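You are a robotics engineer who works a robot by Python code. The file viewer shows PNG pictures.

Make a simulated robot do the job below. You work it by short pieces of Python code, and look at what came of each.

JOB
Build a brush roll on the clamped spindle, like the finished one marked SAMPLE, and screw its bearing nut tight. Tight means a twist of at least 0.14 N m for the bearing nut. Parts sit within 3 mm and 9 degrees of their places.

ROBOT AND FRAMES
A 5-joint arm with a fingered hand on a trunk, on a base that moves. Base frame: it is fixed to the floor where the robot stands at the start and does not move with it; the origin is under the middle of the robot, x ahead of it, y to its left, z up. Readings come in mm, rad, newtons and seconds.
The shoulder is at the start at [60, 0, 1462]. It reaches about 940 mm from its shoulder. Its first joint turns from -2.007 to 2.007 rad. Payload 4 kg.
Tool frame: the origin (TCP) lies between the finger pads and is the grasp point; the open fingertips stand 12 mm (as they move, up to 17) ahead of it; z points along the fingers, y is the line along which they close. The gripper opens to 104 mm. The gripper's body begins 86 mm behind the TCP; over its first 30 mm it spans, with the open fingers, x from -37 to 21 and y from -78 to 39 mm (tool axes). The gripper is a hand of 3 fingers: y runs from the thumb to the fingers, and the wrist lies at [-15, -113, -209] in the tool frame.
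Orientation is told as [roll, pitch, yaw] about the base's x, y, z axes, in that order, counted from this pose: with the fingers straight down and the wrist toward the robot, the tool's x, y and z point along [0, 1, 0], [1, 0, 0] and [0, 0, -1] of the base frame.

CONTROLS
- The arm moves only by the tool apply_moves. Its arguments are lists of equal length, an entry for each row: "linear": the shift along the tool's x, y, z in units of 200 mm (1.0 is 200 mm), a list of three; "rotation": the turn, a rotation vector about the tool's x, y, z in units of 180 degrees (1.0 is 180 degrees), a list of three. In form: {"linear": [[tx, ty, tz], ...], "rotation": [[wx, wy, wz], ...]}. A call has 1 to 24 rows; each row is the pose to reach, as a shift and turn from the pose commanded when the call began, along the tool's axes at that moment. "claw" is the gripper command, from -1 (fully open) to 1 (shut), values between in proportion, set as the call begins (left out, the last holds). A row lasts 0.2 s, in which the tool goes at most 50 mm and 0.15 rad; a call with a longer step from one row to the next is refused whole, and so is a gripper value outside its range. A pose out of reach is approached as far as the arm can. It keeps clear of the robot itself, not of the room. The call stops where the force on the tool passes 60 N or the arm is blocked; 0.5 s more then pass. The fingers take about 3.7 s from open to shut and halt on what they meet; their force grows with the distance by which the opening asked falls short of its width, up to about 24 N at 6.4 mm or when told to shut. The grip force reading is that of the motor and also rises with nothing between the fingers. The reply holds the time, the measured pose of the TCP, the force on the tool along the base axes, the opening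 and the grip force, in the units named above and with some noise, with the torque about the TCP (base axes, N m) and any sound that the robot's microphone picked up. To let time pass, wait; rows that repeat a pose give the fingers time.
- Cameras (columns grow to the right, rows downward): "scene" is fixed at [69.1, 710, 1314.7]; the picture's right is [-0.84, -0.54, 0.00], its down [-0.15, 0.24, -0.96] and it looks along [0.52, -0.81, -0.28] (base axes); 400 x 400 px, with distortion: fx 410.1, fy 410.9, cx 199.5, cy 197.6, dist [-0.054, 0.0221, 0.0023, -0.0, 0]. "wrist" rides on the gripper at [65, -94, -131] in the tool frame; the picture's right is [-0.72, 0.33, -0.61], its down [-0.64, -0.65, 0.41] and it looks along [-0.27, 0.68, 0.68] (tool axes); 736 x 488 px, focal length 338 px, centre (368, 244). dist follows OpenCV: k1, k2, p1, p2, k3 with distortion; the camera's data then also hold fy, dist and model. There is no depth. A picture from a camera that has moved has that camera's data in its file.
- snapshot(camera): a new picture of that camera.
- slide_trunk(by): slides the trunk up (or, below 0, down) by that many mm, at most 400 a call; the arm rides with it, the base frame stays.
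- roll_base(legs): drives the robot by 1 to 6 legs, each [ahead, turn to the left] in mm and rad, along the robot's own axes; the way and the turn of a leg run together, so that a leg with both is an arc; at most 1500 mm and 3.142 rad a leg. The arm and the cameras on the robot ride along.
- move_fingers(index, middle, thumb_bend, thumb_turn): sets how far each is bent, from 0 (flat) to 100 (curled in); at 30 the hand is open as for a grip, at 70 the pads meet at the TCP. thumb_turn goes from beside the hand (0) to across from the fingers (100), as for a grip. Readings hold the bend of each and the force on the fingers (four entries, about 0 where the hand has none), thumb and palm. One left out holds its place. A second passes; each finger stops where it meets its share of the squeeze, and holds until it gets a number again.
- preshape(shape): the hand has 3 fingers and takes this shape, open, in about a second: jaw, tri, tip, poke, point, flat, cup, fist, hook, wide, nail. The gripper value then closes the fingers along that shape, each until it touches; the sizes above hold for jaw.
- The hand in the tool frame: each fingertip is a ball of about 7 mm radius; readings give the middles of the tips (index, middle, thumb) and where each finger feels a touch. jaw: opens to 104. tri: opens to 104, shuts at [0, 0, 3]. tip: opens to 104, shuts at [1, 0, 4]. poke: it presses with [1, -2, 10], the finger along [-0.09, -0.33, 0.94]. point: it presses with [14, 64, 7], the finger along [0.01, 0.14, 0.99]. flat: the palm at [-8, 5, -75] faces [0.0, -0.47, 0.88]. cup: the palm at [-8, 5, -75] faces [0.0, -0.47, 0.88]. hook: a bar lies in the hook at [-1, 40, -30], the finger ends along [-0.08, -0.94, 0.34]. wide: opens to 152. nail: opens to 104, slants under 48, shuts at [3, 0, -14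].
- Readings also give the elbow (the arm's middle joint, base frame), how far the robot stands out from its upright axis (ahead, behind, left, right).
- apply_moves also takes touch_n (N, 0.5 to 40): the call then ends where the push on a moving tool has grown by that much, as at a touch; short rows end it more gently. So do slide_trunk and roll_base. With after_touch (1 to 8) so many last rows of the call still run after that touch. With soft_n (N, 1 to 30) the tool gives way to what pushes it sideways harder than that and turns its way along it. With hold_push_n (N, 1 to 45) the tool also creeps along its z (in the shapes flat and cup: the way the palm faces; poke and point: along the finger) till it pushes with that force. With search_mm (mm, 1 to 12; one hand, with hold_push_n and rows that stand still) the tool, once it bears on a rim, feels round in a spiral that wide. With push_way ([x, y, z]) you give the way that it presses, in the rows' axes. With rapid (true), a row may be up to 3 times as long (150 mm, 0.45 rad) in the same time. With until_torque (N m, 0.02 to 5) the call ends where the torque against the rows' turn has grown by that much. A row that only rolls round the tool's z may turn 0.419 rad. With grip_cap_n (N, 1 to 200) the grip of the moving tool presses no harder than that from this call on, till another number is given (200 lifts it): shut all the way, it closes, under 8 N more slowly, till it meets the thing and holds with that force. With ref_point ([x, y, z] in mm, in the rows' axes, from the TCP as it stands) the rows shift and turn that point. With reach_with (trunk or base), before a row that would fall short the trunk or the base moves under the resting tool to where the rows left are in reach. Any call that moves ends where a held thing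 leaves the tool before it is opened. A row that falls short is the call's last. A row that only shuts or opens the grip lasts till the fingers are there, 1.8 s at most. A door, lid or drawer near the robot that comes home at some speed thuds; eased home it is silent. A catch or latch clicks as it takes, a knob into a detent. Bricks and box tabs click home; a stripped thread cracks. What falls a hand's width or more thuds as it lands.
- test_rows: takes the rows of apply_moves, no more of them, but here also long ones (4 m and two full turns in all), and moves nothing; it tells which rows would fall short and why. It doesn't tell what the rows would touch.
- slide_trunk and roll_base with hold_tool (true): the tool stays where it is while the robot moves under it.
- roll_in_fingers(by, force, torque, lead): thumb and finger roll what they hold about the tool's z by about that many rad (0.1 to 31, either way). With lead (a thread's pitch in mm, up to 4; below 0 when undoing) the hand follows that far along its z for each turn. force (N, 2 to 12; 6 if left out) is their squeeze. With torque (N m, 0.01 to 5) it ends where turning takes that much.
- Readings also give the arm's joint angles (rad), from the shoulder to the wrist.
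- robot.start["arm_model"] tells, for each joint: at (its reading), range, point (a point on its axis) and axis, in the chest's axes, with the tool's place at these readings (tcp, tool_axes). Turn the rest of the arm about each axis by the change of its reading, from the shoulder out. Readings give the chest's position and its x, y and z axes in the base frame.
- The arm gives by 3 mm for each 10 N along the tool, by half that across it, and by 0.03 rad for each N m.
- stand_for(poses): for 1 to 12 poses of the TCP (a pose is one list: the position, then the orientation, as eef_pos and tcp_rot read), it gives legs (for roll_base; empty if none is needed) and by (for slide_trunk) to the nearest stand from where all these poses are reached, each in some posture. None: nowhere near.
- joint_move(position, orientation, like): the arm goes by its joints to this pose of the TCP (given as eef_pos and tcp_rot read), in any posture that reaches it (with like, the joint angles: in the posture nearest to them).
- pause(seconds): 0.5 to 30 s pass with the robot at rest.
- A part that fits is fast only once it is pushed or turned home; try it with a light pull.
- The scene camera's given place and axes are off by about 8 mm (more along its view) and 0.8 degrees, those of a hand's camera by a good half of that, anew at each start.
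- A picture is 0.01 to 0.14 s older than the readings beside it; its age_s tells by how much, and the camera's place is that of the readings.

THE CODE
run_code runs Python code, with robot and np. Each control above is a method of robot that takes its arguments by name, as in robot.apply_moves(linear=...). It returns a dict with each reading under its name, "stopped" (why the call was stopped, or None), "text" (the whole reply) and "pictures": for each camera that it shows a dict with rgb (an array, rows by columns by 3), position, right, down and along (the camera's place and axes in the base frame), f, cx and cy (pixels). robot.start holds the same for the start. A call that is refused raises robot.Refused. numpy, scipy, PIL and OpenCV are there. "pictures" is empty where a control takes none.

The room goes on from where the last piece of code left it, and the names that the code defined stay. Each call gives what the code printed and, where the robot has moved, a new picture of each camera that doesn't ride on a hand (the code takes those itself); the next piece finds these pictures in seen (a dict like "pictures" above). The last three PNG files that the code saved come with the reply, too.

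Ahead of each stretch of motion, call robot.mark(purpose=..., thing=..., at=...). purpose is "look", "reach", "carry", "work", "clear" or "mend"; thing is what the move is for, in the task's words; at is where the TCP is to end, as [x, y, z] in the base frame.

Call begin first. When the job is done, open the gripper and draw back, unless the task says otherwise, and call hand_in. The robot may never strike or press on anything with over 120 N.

Request:
begin()

```text
The code runs in /workdir/runs/start0.
time: 0.0
eef_pos: [345.2, 25.4, 1021.2]
tcp_rot: [0.05, -0.484, -0.011]
wrist_force: [0.1, 1.2, 0.3]
moment: [-0.03, -0.01, 0.0]
gripper_width: 103.6
grip_force: 0.2
shape: jaw
bend: [30.0, 30.0, 30.0, 97.0]
finger forces: [0.0, 0.1, 0.1, 0.0, 0.1, 0.0]
fingertips: [[5.9, 57.4, 2.4], [-11.4, 58.7, 3.8], [0.2, -59.1, 1.9]]
joint angles: [-0.033, 1.621, 0.0, 2.4, 0.0, -2.011, 0.051]
elbow: [399.4, 11.6, 1406.8]
trunk travel left (down, up): [-975.0, 15.0]
robot x, y, heading: [-2.1, -6.0, 0.002]
stands out: [469.0, 286.0, 326.0, 326.0]
chest position: [1.0, 0.8, 1461.7]
chest axes: [[1.0, 0.0, 0.0], [0.0, 1.0, -0.0001], [0.0, 0.0001, 1.0]]
at 0 s; pictures: scene
```

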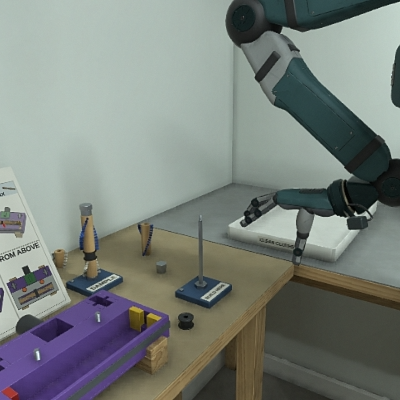

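```python
import numpy as np, cv2
from PIL import Image
print(robot.start.keys())
print(robot.start['text'])
print(robot.start['arm_model'])
s=robot.snapshot(camera='scene'); w=robot.snapshot(camera='wrist')
print(s['text']); print(w['text'])
ps=s['pictures']['scene']; pw=w['pictures']['wrist']
print({k:v for k,v in ps.items() if k!='rgb'}); print({k:v for k,v in pw.items() if k!='rgb'})
Image.fromarray(ps['rgb']).resize((1200,1200),Image.LANCZOS).save('s.png')
Image.fromarray(pw['rgb']).resize((1472,976),Image.LANCZOS).save('w.png')
```

```text
dict_keys(['stopped', 'text', 'time', 'eef_pos', 'tcp_rot', 'wrist_force', 'moment', 'gripper_width', 'grip_force', 'shape', 'bend', 'finger forces', 'fingertips', 'joint angles', 'elbow', 'trunk travel left (down, up)', 'robot x, y, heading', 'stands out', 'chest position', 'chest axes', 'pictures', 'arm_model'])
time: 0.0
eef_pos: [345.2, 25.4, 1021.2]
tcp_rot: [0.05, -0.484, -0.011]
wrist_force: [0.1, 1.2, 0.3]
moment: [-0.03, -0.01, 0.0]
gripper_width: 103.6
grip_force: 0.2
shape: jaw
bend: [30.0, 30.0, 30.0, 97.0]
finger forces: [0.0, 0.1, 0.1, 0.0, 0.1, 0.0]
fingertips: [[5.9, 57.4, 2.4], [-11.4, 58.7, 3.8], [0.2, -59.1, 1.9]]
joint angles: [-0.033, 1.621, 0.0, 2.4, 0.0, -2.011, 0.051]
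elbow: [399.4, 11.6, 1406.8]
trunk travel left (down, up): [-975.0, 15.0]
robot x, y, heading: [-2.1, -6.0, 0.002]
stands out: [469.0, 286.0, 326.0, 326.0]
chest position: [1.0, 0.8, 1461.7]
chest axes: [[1.0, 0.0, 0.0], [0.0, 1.0, -0.0001], [0.0, 0.0001, 1.0]]
{'at': [-0.03386, 1.62176, 0.0, 2.3993, 0.0, -2.0101, 0.05027], 'range': [[-1.95477, 1.95477], [-0.31416, 2.70526], [0.0, 0.0], [0.03491, 2.56563], [0.0, 0.0], [-2.00713, 2.00713], [-3.00197, 3.00197]], 'point': [[60.0, -0.1, -99.9], [60.0, -0.1, 0.1], [161.6, 3.3, -5.1], [396.8, 11.3, -54.5], [333.2, 9.1, -155.7], [147.6, 2.9, -309.4], [210.9, 5.0, -339.2]], 'axis': [[0.0, 0.0001, -1.0], [-0.0338, 0.9994, 0.0001], [0.0, 0.0, 0.0], [-0.0338, 0.9994, 0.0001], [0.0, 0.0, 0.0], [-0.0338, 0.9994, 0.0001], [0.9042, 0.0307, -0.4261]], 'slides': [False, False, False, False, False, False, False], 'tcp': [345.2, 26.4, -440.9], 'tool_axes': [[-0.0124, 0.9989, 0.0455], [0.8851, -0.0102, 0.4652], [0.4651, 0.0461, -0.884]]}
taken
taken
{'position': array([  69.1,  710. , 1314.7]), 'right': array([-0.841 , -0.5411,  0.    ]), 'down': array([-0.1533,  0.2383, -0.959 ]), 'along': array([ 0.5189, -0.8065, -0.2834]), 'f': 410.1, 'cx': 199.5, 'cy': 197.6, 'fy': 410.9, 'dist': array([-0.054 ,  0.0221,  0.0023, -0.    ,  0.    ]), 'model': 'radial', 'age_s': 0.105}
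{'position': array([ 199.4,   87.2, 1096.2]), 'right': array([ 0.0123, -0.7499,  0.6614]), 'down': array([-0.3815, -0.6149, -0.6901]), 'along': array([ 0.9242, -0.2438, -0.2937]), 'f': 337.6, 'cx': 368.0, 'cy': 244.0, 'age_s': 0.084}
at 0 s; pictures: s.png, w.png
```

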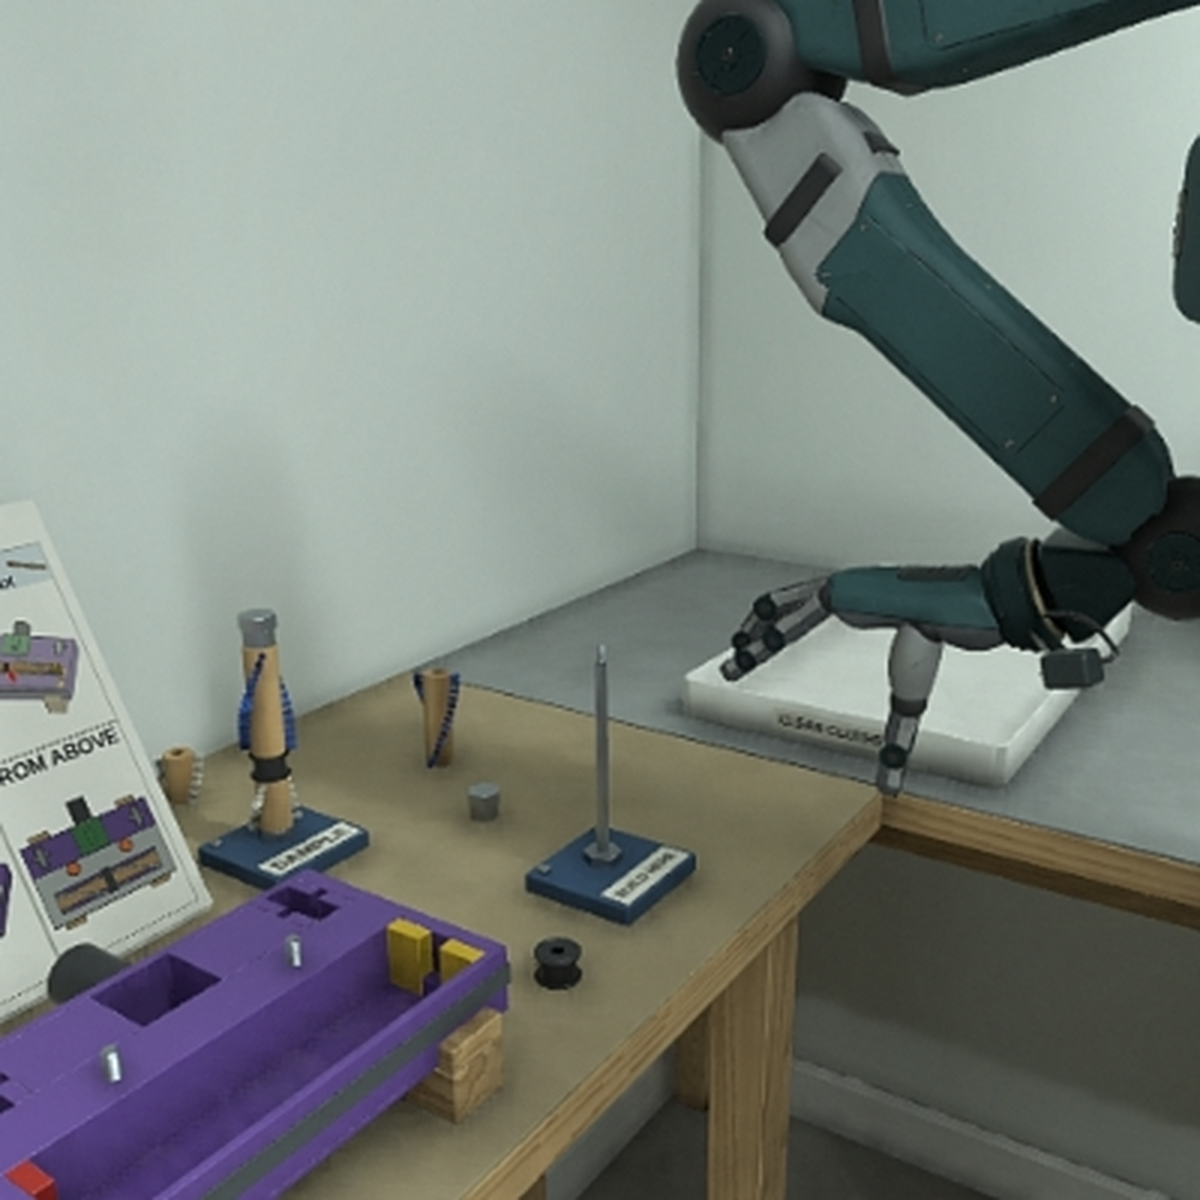

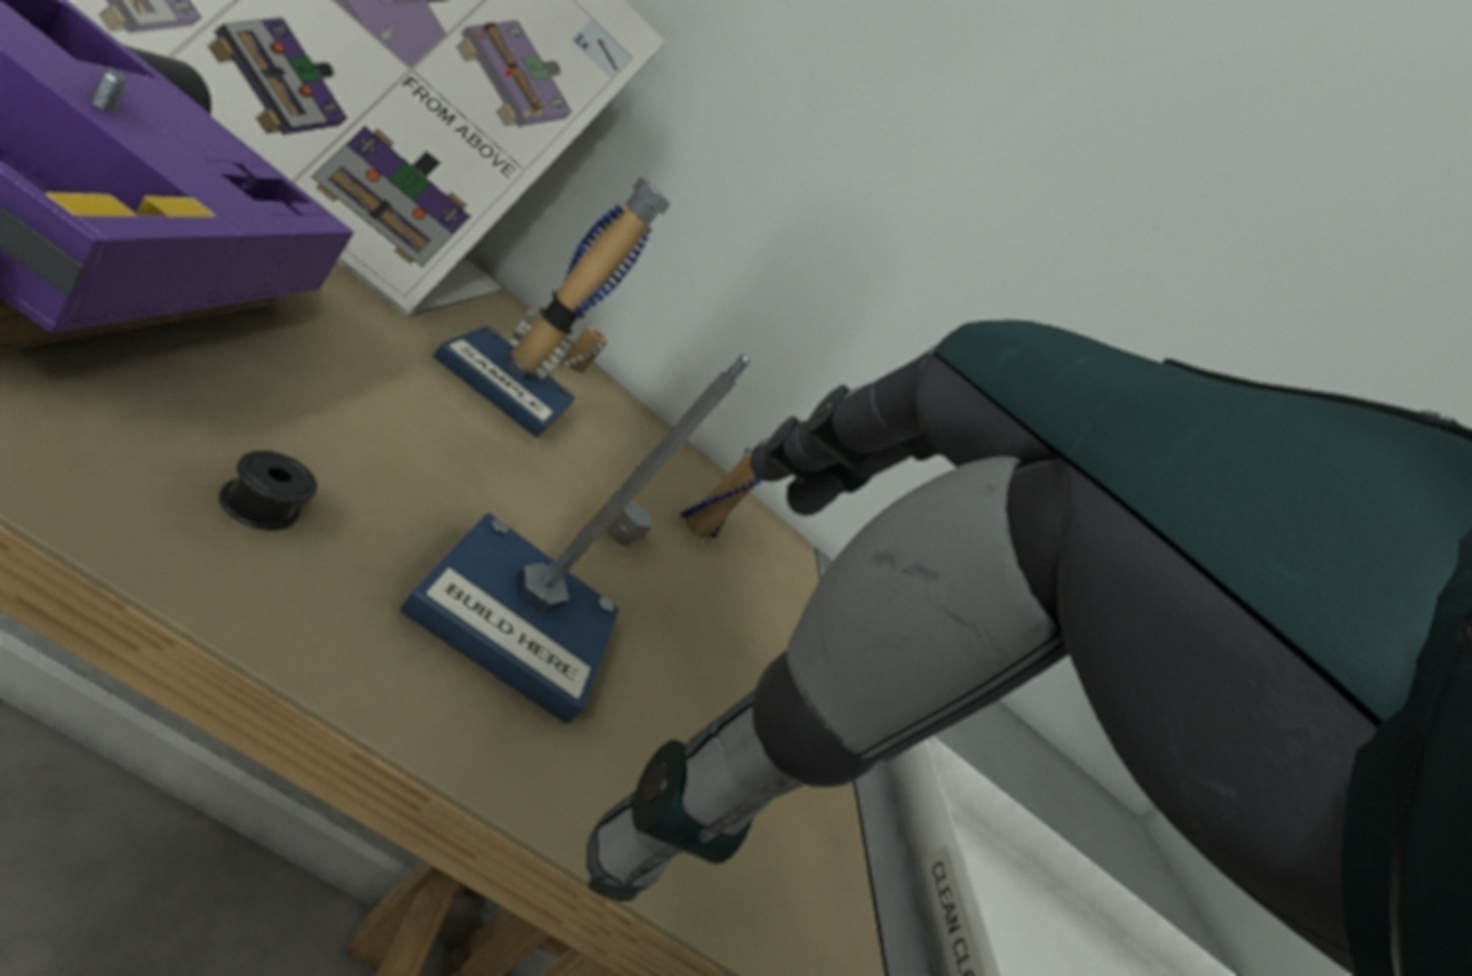

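```python
def snap(cam,n=8):
    acc=[]
    for i in range(n):
        p=robot.snapshot(camera=cam)['pictures'][cam]
        acc.append(p['rgb'].astype(np.float32))
    p=dict(p); p['rgb']=np.mean(acc,0); return p
def crop(p,x0,y0,x1,y1,k,fn=None,grid=10,gam=1.0):
    im=np.clip(p['rgb'],0,255).astype(np.float32)[y0:y1,x0:x1]
    im=255*(im/255)**gam
    im=cv2.resize(im,None,fx=k,fy=k,interpolation=cv2.INTER_CUBIC)
    im=np.ascontiguousarray(np.clip(im,0,255).astype(np.uint8))
    if grid:
        for x in range((x0+grid-1)//grid*grid,x1,grid):
            X=int((x-x0+0.5)*k); cv2.line(im,(X,0),(X,8),(255,0,0),1); cv2.putText(im,str(x),(X-12,22),0,0.4,(255,0,0),1)
        for y in range((y0+grid-1)//grid*grid,y1,grid):
            Y=int((y-y0+0.5)*k); cv2.line(im,(0,Y),(8,Y),(255,0,0),1); cv2.putText(im,str(y),(10,Y+4),0,0.4,(255,0,0),1)
    if fn: Image.fromarray(im).save(fn)
    return im
S0=snap('scene',16); W0=snap('wrist',16)
crop(S0,45,190,135,300,10,'a.png')
crop(S0,130,205,240,335,9,'b.png')
crop(W0,200,70,400,300,5,'c.png',grid=20)
```

```text
at 0 s; pictures: a.png, b.png, c.png
```

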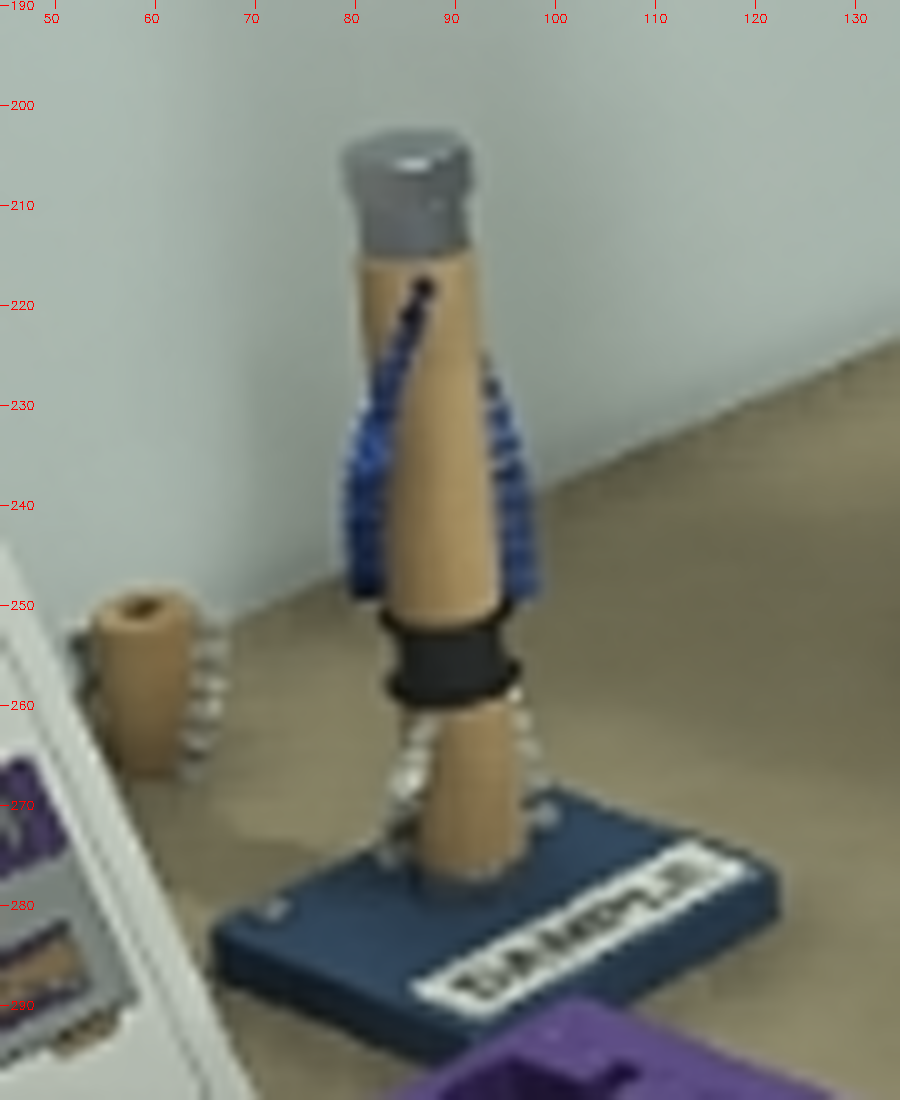

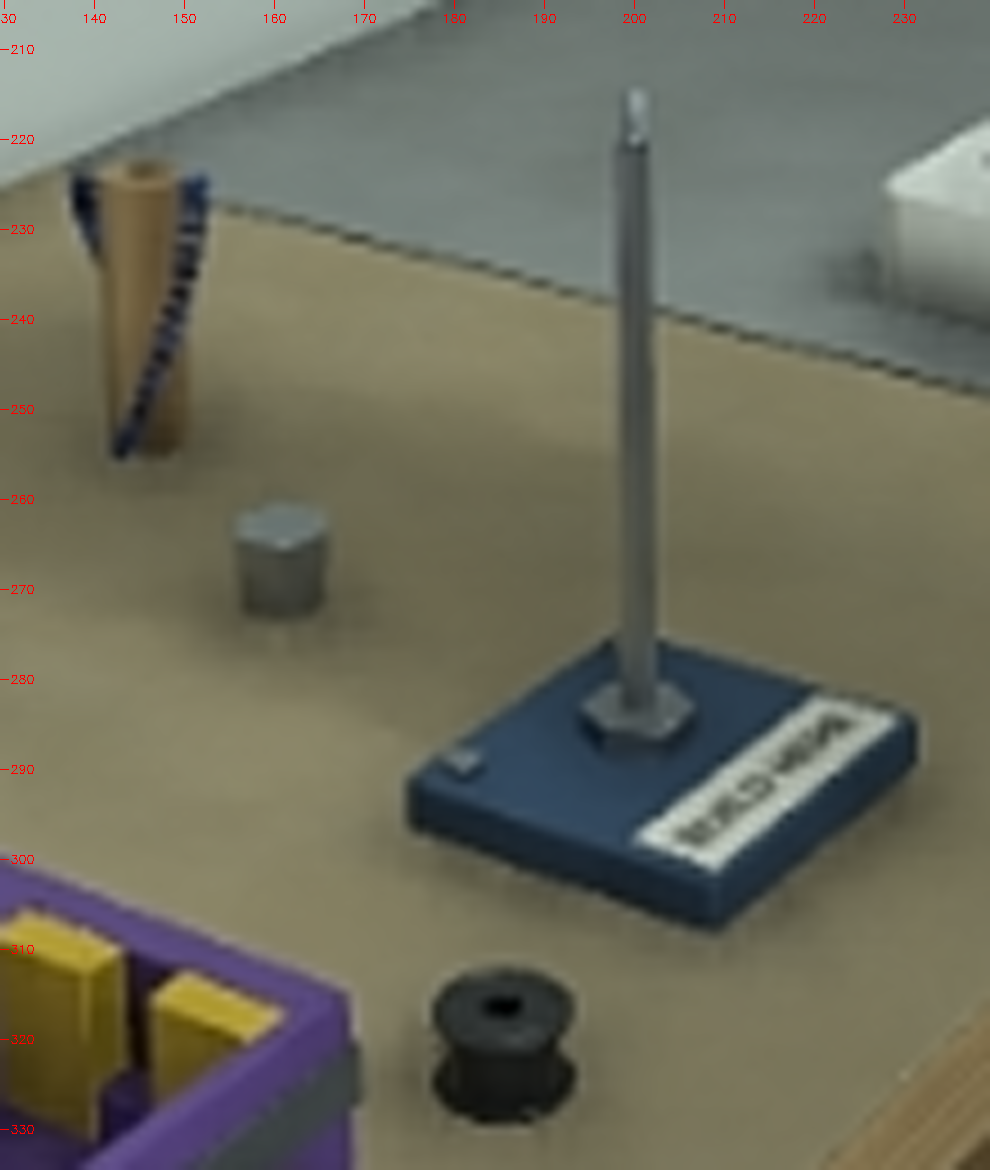

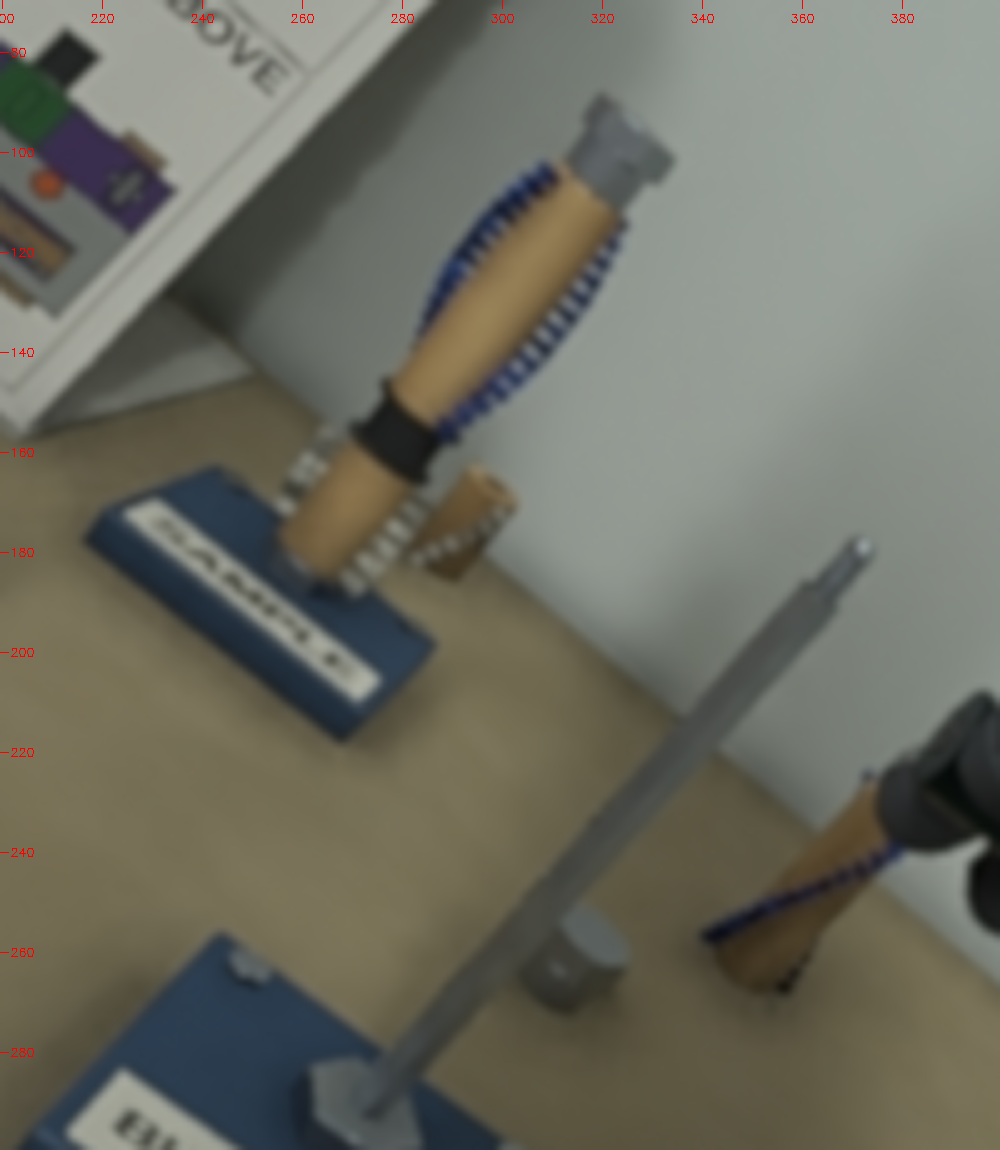

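```python
from scipy.spatial.transform import Rotation as Rot
from scipy.optimize import least_squares
np.set_printoptions(precision=3,suppress=True,linewidth=160)
def camR(p): return np.array([p['right'],p['down'],p['along']]).T
def ray(p,u,v):
    fy=p.get('fy',p['f'])
    if 'dist' in p:
        K=np.array([[p['f'],0,p['cx']],[0,fy,p['cy']],[0,0,1.]])
        x,y=cv2.undistortPoints(np.array([[[u,v]]],float),K,np.array(p['dist'],float))[0,0]
    else: x,y=(u-p['cx'])/p['f'],(v-p['cy'])/fy
    d=camR(p)@np.array([x,y,1]); return np.array(p['position'],float),d/np.linalg.norm(d)
def proj(p,X):
    X=np.atleast_2d(X).astype(float); c=(X-p['position'])@camR(p)
    x=c[:,0]/c[:,2]; y=c[:,1]/c[:,2]
    if 'dist' in p:
        k1,k2,p1,p2,k3=p['dist']; r2=x*x+y*y; g=1+k1*r2+k2*r2*r2+k3*r2**3
        x,y=x*g+2*p1*x*y+p2*(r2+2*x*x), y*g+p1*(r2+2*y*y)+2*p2*x*y
    return np.stack([p['cx']+p['f']*x,p['cy']+p.get('fy',p['f'])*y],1).squeeze()
def tri(obs):
    A=np.zeros((3,3)); b=np.zeros(3); rs=[ray(*o) for o in obs]
    for o,d in rs:
        M=np.eye(3)-np.outer(d,d); A+=M; b+=M@o
    X=np.linalg.solve(A,b)
    return X,[np.linalg.norm(np.cross(X-o,d)) for o,d in rs]
def onz(p,u,v,z):
    o,d=ray(p,u,v); return o+d*(z-o[2])/d[2]
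pts={'spin tip':((200.3,214.7),(372,178.5)),'spin shoulder':((199.8,220.5),(363.5,188)),'spin base':((200.5,283),(274,292)),
'pulley top':((185.4,316.3),(139.5,236.5)),'nut top':((160.8,262.7),(318.5,257)),'short top':((58.8,250.2),(298,167)),
'sample top':((85.3,204.4),(327,95)),'plate fl':((209,302.5),(201.5,300)),'plate bl':((175,292),(244,256.5)),'plate fr':((231,284.3),(287,354)),
'samp plate fr':((122.3,277.2),(269,214)),'samp plate bl':((66,282.5),(243,163)),'long bot':((145.5,253.5),(351.5,261))}
for k,(a,b) in pts.items():
    print(k,*tri([(S0,*a),(W0,*b)]))
crop(W0,90,200,330,380,5,'a.png',grid=20,gam=0.8)
crop(W0,100,215,170,275,14,'b.png',gam=0.6)
crop(W0,0,0,350,170,4,'c.png',grid=20)
```

```text
spin tip [ 492.348   48.796 1049.29 ] [np.float64(2.4180141972782665), np.float64(2.418014197278564)]
spin shoulder [ 493.607   48.798 1037.274] [np.float64(2.9910805848128055), np.float64(2.991080584812841)]
spin base [495.352  45.82  895.192] [np.float64(3.6435710826285654), np.float64(3.6435710826284953)]
pulley top [453.132 164.603 892.215] [np.float64(3.7310903150488035), np.float64(3.7310903150489283)]
nut top [626.707  13.707 895.958] [np.float64(3.5858617613384127), np.float64(3.5858617613383266)]
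short top [856.372 122.303 913.81 ] [np.float64(4.3164434221960715), np.float64(4.316443422195734)]
sample top [ 719.874  145.087 1059.419] [np.float64(3.8544444826840514), np.float64(3.8544444826842637)]
plate fl [443.284  94.157 885.826] [np.float64(0.6605520857236489), np.float64(0.6605520857236684)]
plate bl [530.046  91.368 885.653] [np.float64(4.57386611579859), np.float64(4.57386611579881)]
plate fr [441.886   6.711 887.831] [np.float64(1.777552670278209), np.float64(1.777552670278175)]
samp plate fr [667.257 102.937 884.366] [np.float64(2.6895395537370232), np.float64(2.6895395537368647)]
samp plate bl [755.43  188.507 886.015] [np.float64(4.918475404686095), np.float64(4.9184754046859585)]
long bot [728.125 -50.16  876.333] [np.float64(8.703858776091321), np.float64(8.70385877609128)]
at 0 s; pictures: a.png, b.png, c.png
```

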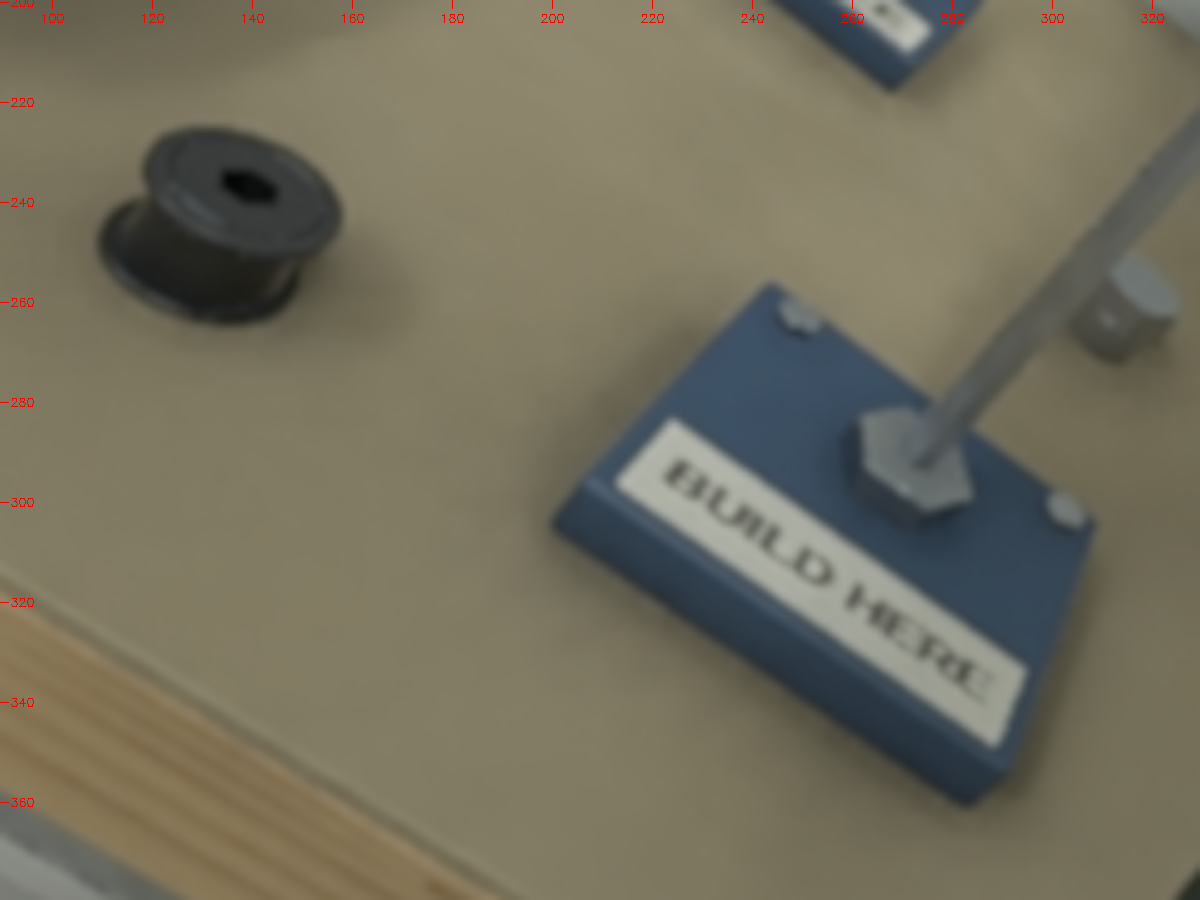

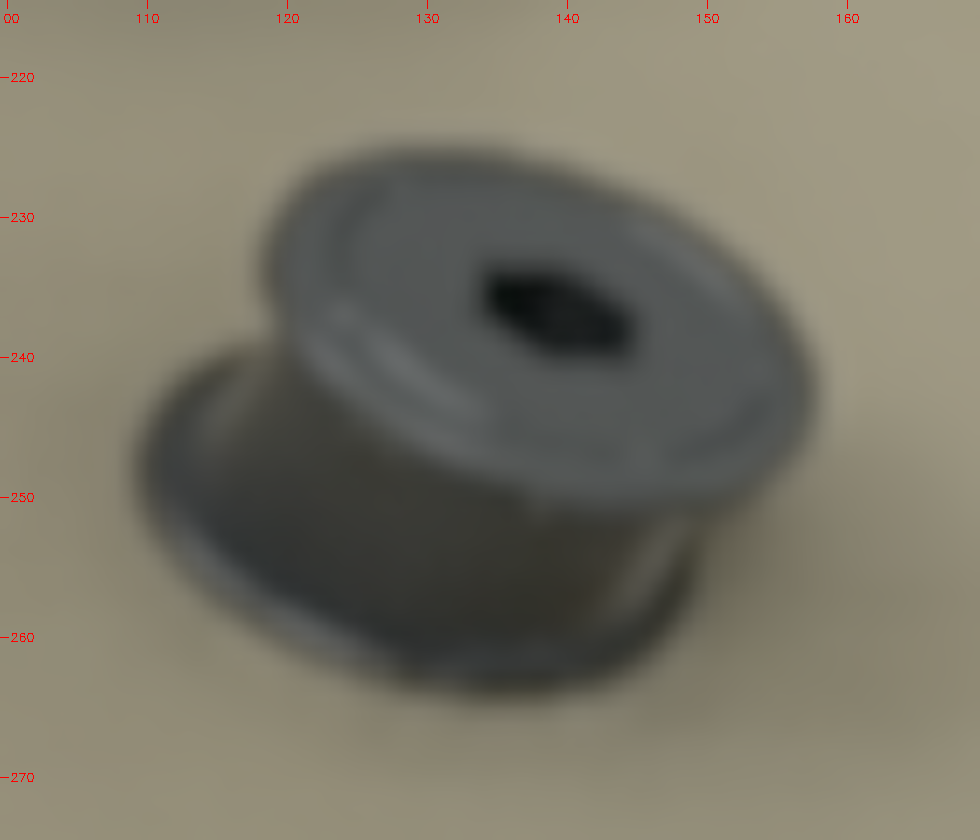

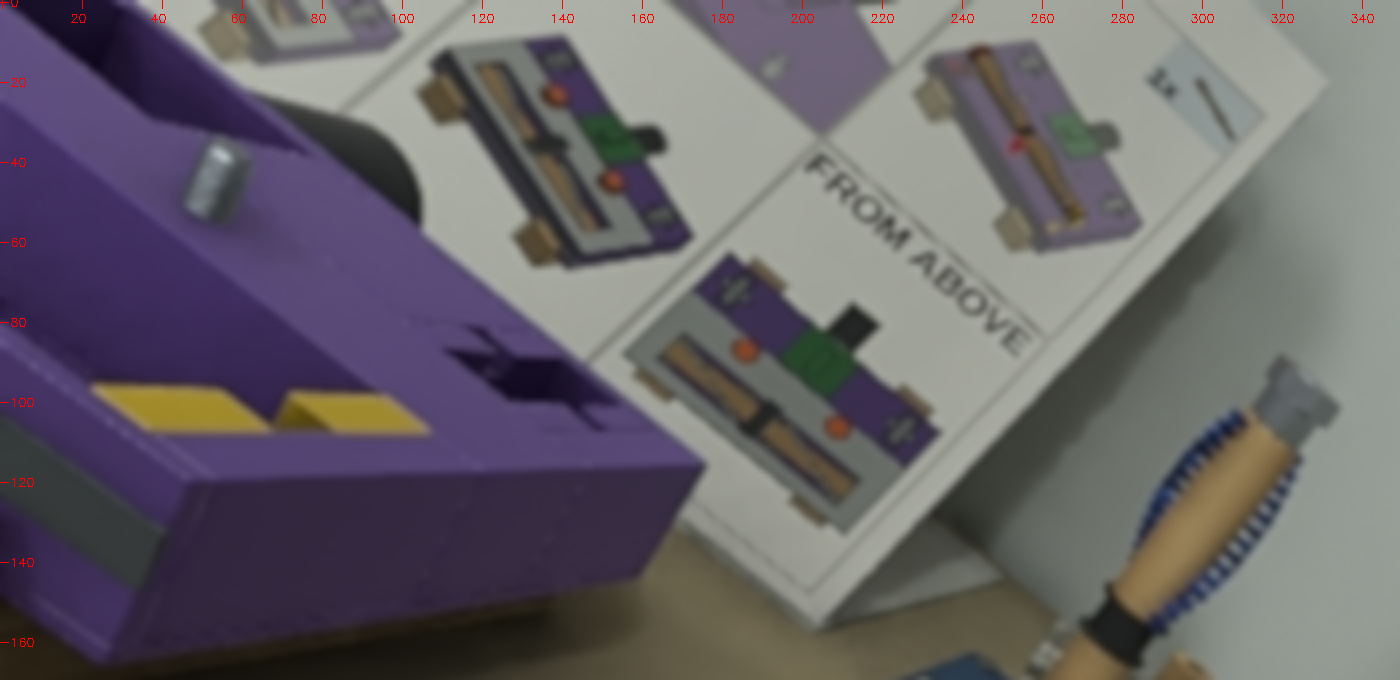

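```python
def stretch(p,x0,y0,x1,y1,k,fn,lo,hi,grid=10):
    q=dict(p); q['rgb']=(p['rgb']-lo)/(hi-lo)*255
    return crop(q,x0,y0,x1,y1,k,fn,grid)
stretch(W0,325,168,385,228,16,'a.png',50,170)
stretch(W0,250,245,325,310,14,'b.png',30,130)
crop(S0,230,140,400,280,7,'c.png')
zt=873
for n,uv in {'back1':(68,251),'back2':(135,223.5),'back-right corner':(139,222),'front right':(293,262),'front2':(165,398),'card corner':(71,302),'grey far corner':(233,182),'grey edge':(399,286)}.items():
    print(n,onz(S0,*uv,zt))
for n,uv in {'back1':(300,183),'back2':(360,233),'back0':(252,145),'card corner':(205,157),'front':(0,260),'front2':(300,440),'right':(420,330)}.items():
    print('W',n,onz(W0,*uv,zt))
print('card top',tri([(S0,11,167),(W0,332,20)]))
print('purple corner back top',tri([(S0,102,289.5),(W0,176,116)]))
print('purple corner front top',tri([(S0,168,315),(W0,48,119)]))
```

```text
back1 [901.858  60.166 873.   ]
back2 [ 893.35  -197.224  873.   ]
back-right corner [ 891.885 -214.578  873.   ]
front right [ 376.887 -198.622  873.   ]
front2 [370.273 333.752 873.   ]
card corner [691.926 229.514 873.   ]
grey far corner [ 884.682 -827.825  873.   ]
grey edge [ 133.028 -207.426  873.   ]
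W back1 [931.013 100.752 873.   ]
W back2 [927.877 -73.065 873.   ]
W back0 [922.301 223.243 873.   ]
W card corner [720.771 229.125 873.   ]
W front [389.643 203.233 873.   ]
W front2 [388.257 -34.099 873.   ]
W right [ 702.671 -226.054  873.   ]
card top (array([ 847.572,  223.829, 1142.268]), [np.float64(5.922261078258324), np.float64(5.9222610782577965)])
purple corner back top (array([585.976, 240.182, 943.415]), [np.float64(4.020510356088333), np.float64(4.0205103560881055)])
purple corner front top (array([432.723, 243.226, 944.323]), [np.float64(3.971930739188841), np.float64(3.9719307391888092)])
at 0 s; pictures: a.png, b.png, c.png
```

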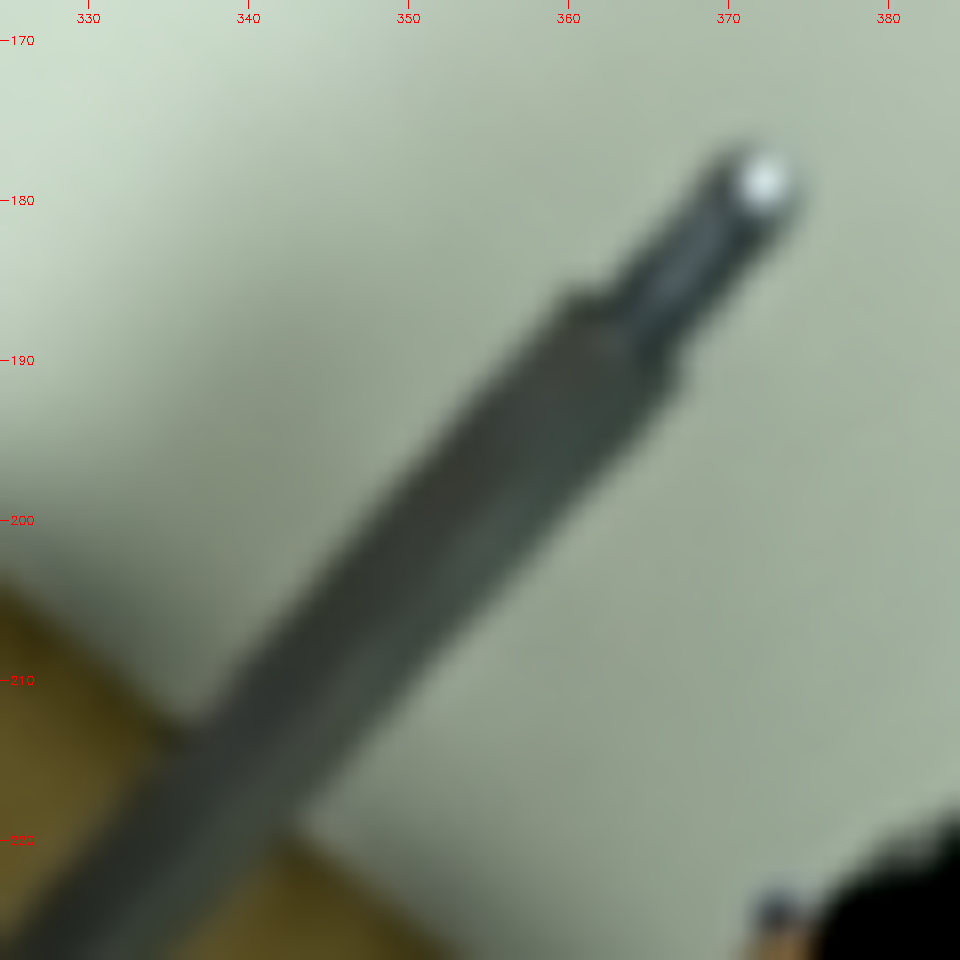

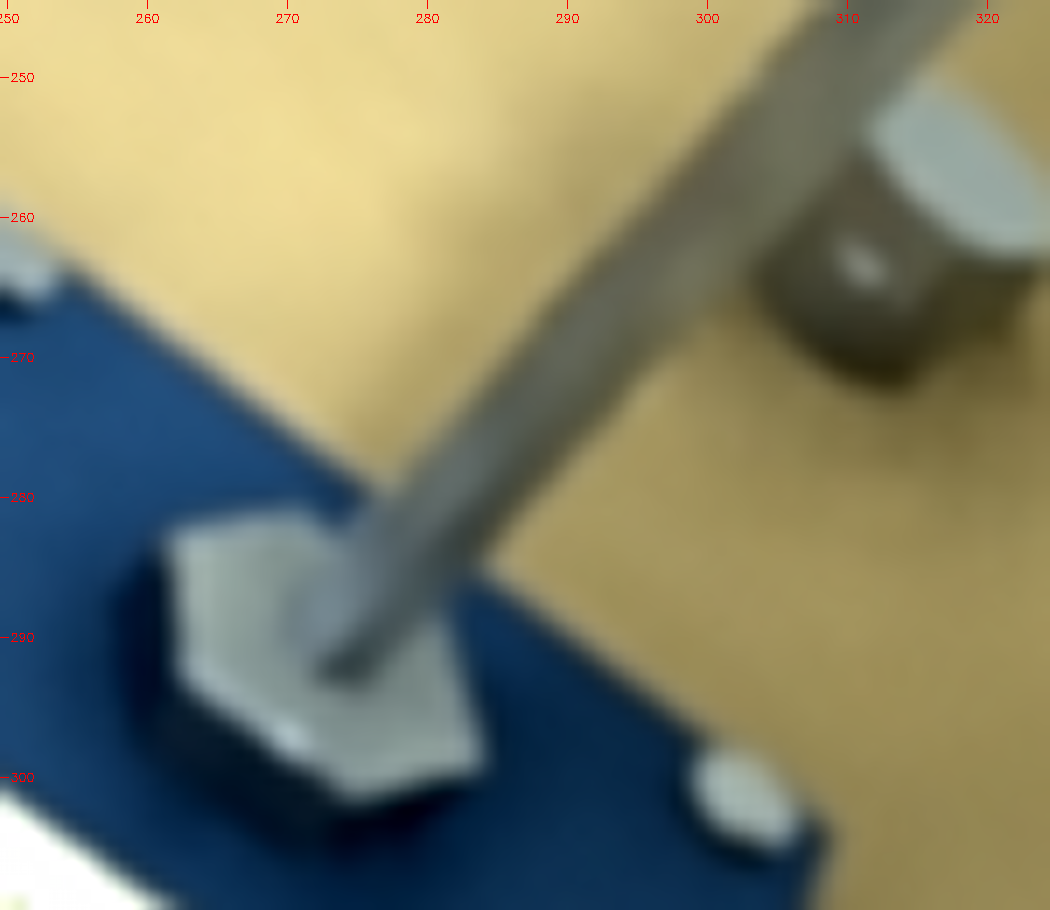

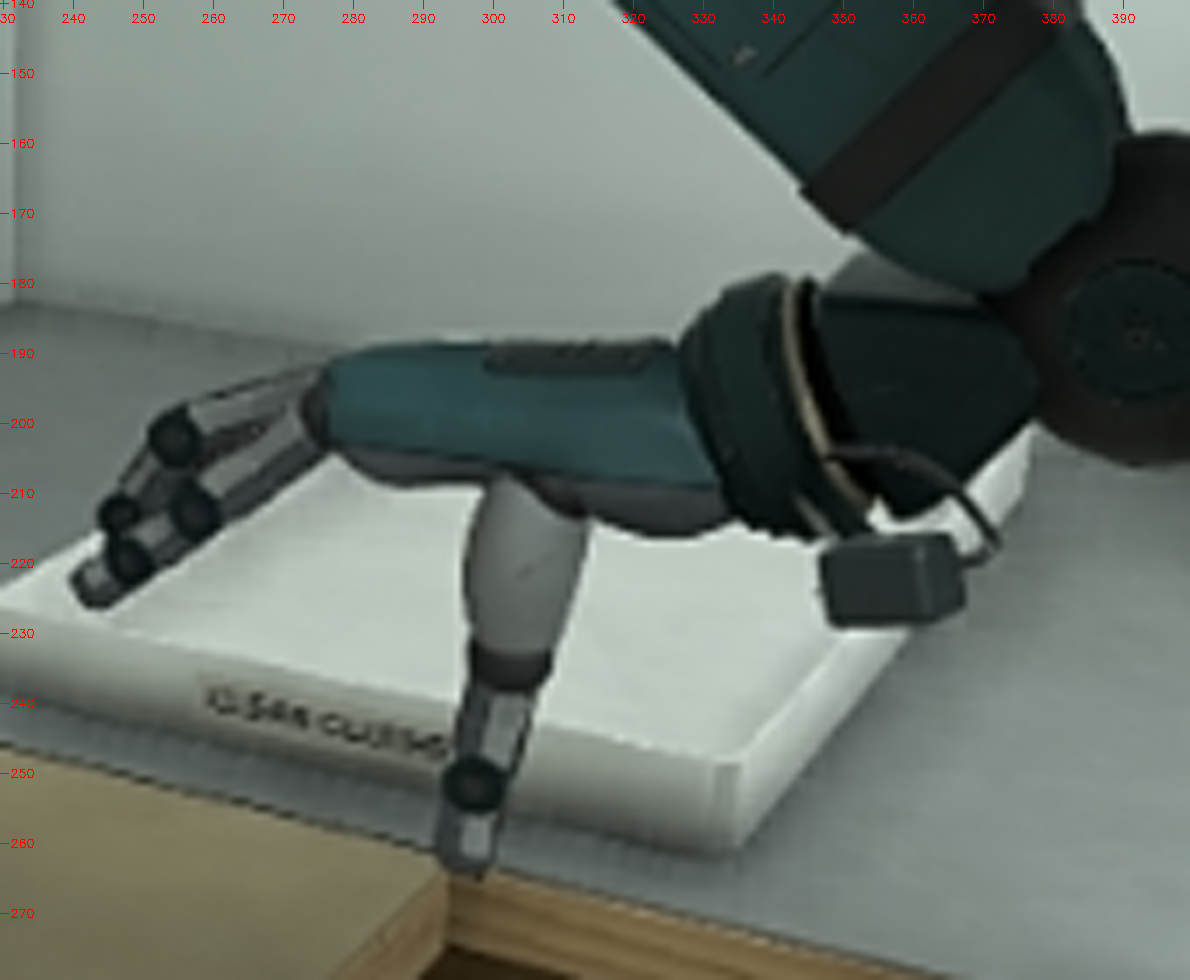

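```python
R0=np.array([[0,1,0],[1,0,0],[0,0,-1.]]).T
def rpy2R(r): return Rot.from_euler('xyz',r).as_matrix()@R0
def R2rpy(R): return Rot.from_matrix(R@R0.T).as_euler('xyz')
print(rpy2R(robot.start['tcp_rot']).T)
AM=robot.start['arm_model']
def fk(q,chest,full=False,CA=np.eye(3)):
    R=np.eye(3); t=np.zeros(3); P=[]
    for i in range(7):
        a=np.array(AM['axis'][i]); p=np.array(AM['point'][i]); P.append(CA@(R@p+t)+chest)
        if np.linalg.norm(a)<0.5: continue
        Ri=Rot.from_rotvec(a/np.linalg.norm(a)*(q[i]-AM['at'][i])).as_matrix()
        t=t+R@(p-Ri@p); R=R@Ri
    pos=CA@(R@np.array(AM['tcp'])+t)+chest; Rt=CA@R@np.array(AM['tool_axes']).T
    return (pos,Rt,P) if full else (pos,Rt)
print(fk(robot.start['joint angles'],np.array(robot.start['chest position'])))
TA=np.array(AM['tool_axes']); WR=TA@(np.array(AM['point'][5])-AM['tcp']); AX=TA@np.array(AM['axis'][6]); print(WR,AX,TA@(np.array(AM['point'][6])-AM['tcp']))
for i in range(4):
    r=robot.snapshot(camera='wrist'); p=r['pictures']['wrist']; print(r.keys(),p['position'],p['along'].round(4).tolist())
for pose in ([856,122,905,0,0,0.133],[856,122,905,0,0.17,0.133]):
    print(robot.stand_for(poses=[pose])['text'])
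print(robot.stand_for(poses=[[856,122,905,0,0,0.133],[494,47,1100,0,0,0.073]])['text'])
```

```text
[[-0.012  0.999  0.044]
 [ 0.885 -0.01   0.465]
 [ 0.465  0.045 -0.884]]
(array([ 346.41 ,   26.986, 1021.243]), array([[-0.011,  0.885,  0.466],
       [ 0.999, -0.012,  0.046],
       [ 0.046,  0.466, -0.884]]))
[ -15.041 -113.482 -209.233] [0.    0.602 0.799] [ -15.084  -71.34  -153.352]
dict_keys(['stopped', 'text', 'taken', 'pictures']) [ 199.4   87.2 1096.2] [0.9242, -0.2438, -0.2937]
dict_keys(['stopped', 'text', 'taken', 'pictures']) [ 199.4   87.2 1096.2] [0.9242, -0.2438, -0.2937]
dict_keys(['stopped', 'text', 'taken', 'pictures']) [ 199.4   87.2 1096.2] [0.9242, -0.2438, -0.2937]
dict_keys(['stopped', 'text', 'taken', 'pictures']) [ 199.4   87.2 1096.2] [0.9242, -0.2438, -0.2937]
legs: [[150.0, 0.0], [0.0, 0.262]]
by: -200.0
legs: [[150.0, 0.0], [0.0, 0.262]]
by: -300.0
legs: [[75.0, 0.0]]
by: -300.0
at 0 s; pictures: scene
```

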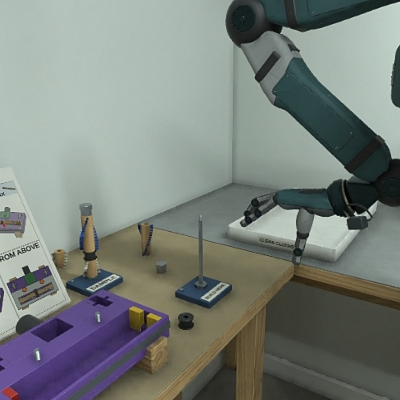

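```python
ST={'r':robot.start}
def shoulder(r=None):
    r=r or ST['r']; CA=np.array(r['chest axes']).T
    return np.array(r['chest position'])+CA@np.array([60,-0.1,0.1])
def solve_yaw(p,al,be,sh=None):
    sh=shoulder() if sh is None else sh
    a0=rpy2R([al,be,0])@AX; off=np.arctan2(a0[1],a0[0])
    yaw=np.arctan2(p[1]-sh[1],p[0]-sh[0])-off
    for i in range(60):
        R=rpy2R([al,be,yaw]); w=np.array(p)+R@(WR-AX*(WR@AX))
        yaw=np.arctan2(w[1]-sh[1],w[0]-sh[0])-off
    return yaw
def poseR(p,al=0,be=0,sh=None): return rpy2R([al,be,solve_yaw(p,al,be,sh)])
def ik(p,R,chest,q0=None):
    idx=[0,1,3,5,6]
    def full(x):
        q=np.zeros(7); q[idx]=x; return q
    def f(x):
        pp,RR=fk(full(x),chest); return np.r_[pp-p,200*Rot.from_matrix(RR@R.T).as_rotvec()]
    s=least_squares(f,[0,1.0,1.6,0,0] if q0 is None else np.array(q0)[idx])
    return full(s.x),np.linalg.norm(s.fun)
for bx in (0,40,60,80):
  for cz in (1310,1260):
    ch=np.array([1+bx,0.8,cz]); sh=ch+[60,0,0]
    for be in (0,0.17):
        p=np.array([856,122,905.]); q,e=ik(p,poseR(p,0,be,sh),ch); print(bx,cz,be,q,round(e,1))
crop(S0,200,270,400,400,6,'a.png',grid=20,gam=0.7)
crop(W0,0,300,400,488,3,'b.png',grid=20,gam=0.7)
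for uv in ((265,320),(262,395),(253,360),(237,360)):
    o,d=ray(S0,*uv); print(uv,[ (o+d*(x-o[0])/d[0]).round() for x in (390,400,410,440,450)])
```

```text
0 1310 0 [-0.132  1.749  0.     0.215  0.     0.484  0.003] 15.3
0 1310 0.17 [-0.132  1.727  0.     0.215  0.     0.599  0.007] 37.3
0 1260 0 [-0.133  1.674  0.     0.215  0.     0.588  0.001] 5.8
0 1260 0.17 [-0.132  1.655  0.     0.215  0.     0.695  0.006] 29.0
40 1310 0 [-0.14   1.52   0.     0.671  0.     0.305  0.   ] 0.0
40 1310 0.17 [-0.139  1.723  0.     0.215  0.     0.696  0.002] 9.4
40 1260 0 [-0.14   1.377  0.     0.811  0.     0.308  0.   ] 0.0
40 1260 0.17 [-0.14   1.648  0.     0.215  0.     0.797  0.   ] 1.5
60 1310 0 [-0.143  1.428  0.     0.869  0.     0.199  0.   ] 0.0
60 1310 0.17 [-0.143  1.591  0.     0.475  0.     0.6    0.   ] 0.0
60 1260 0 [-0.143  1.298  0.     0.977  0.     0.221  0.   ] 0.0
60 1260 0.17 [-0.143  1.426  0.     0.659  0.     0.581  0.   ] 0.0
80 1310 0 [-0.147  1.359  0.     1.02   0.     0.117  0.   ] 0.0
80 1310 0.17 [-0.147  1.457  0.     0.751  0.     0.458  0.   ] 0.0
80 1260 0 [-0.147  1.235  0.     1.113  0.     0.147  0.   ] 0.0
80 1260 0.17 [-0.147  1.326  0.     0.865  0.     0.475  0.   ] 0.0
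(265, 320) [array([390., -70., 774.]), array([400., -94., 757.]), array([ 410., -119.,  740.]), array([ 440., -192.,  689.]), array([ 450., -216.,  672.])]
(262, 395) [array([390., -79., 553.]), array([ 400., -103.,  529.]), array([ 410., -128.,  505.]), array([ 440., -201.,  434.]), array([ 450., -226.,  410.])]
(253, 360) [array([390., -13., 701.]), array([400., -36., 682.]), array([410., -58., 663.]), array([ 440., -126.,  605.]), array([ 450., -148.,  586.])]
(237, 360) [array([390.,  68., 754.]), array([400.,  48., 737.]), array([410.,  28., 719.]), array([440., -32., 667.]), array([450., -52., 650.])]
at 0 s; pictures: a.png, b.png
```

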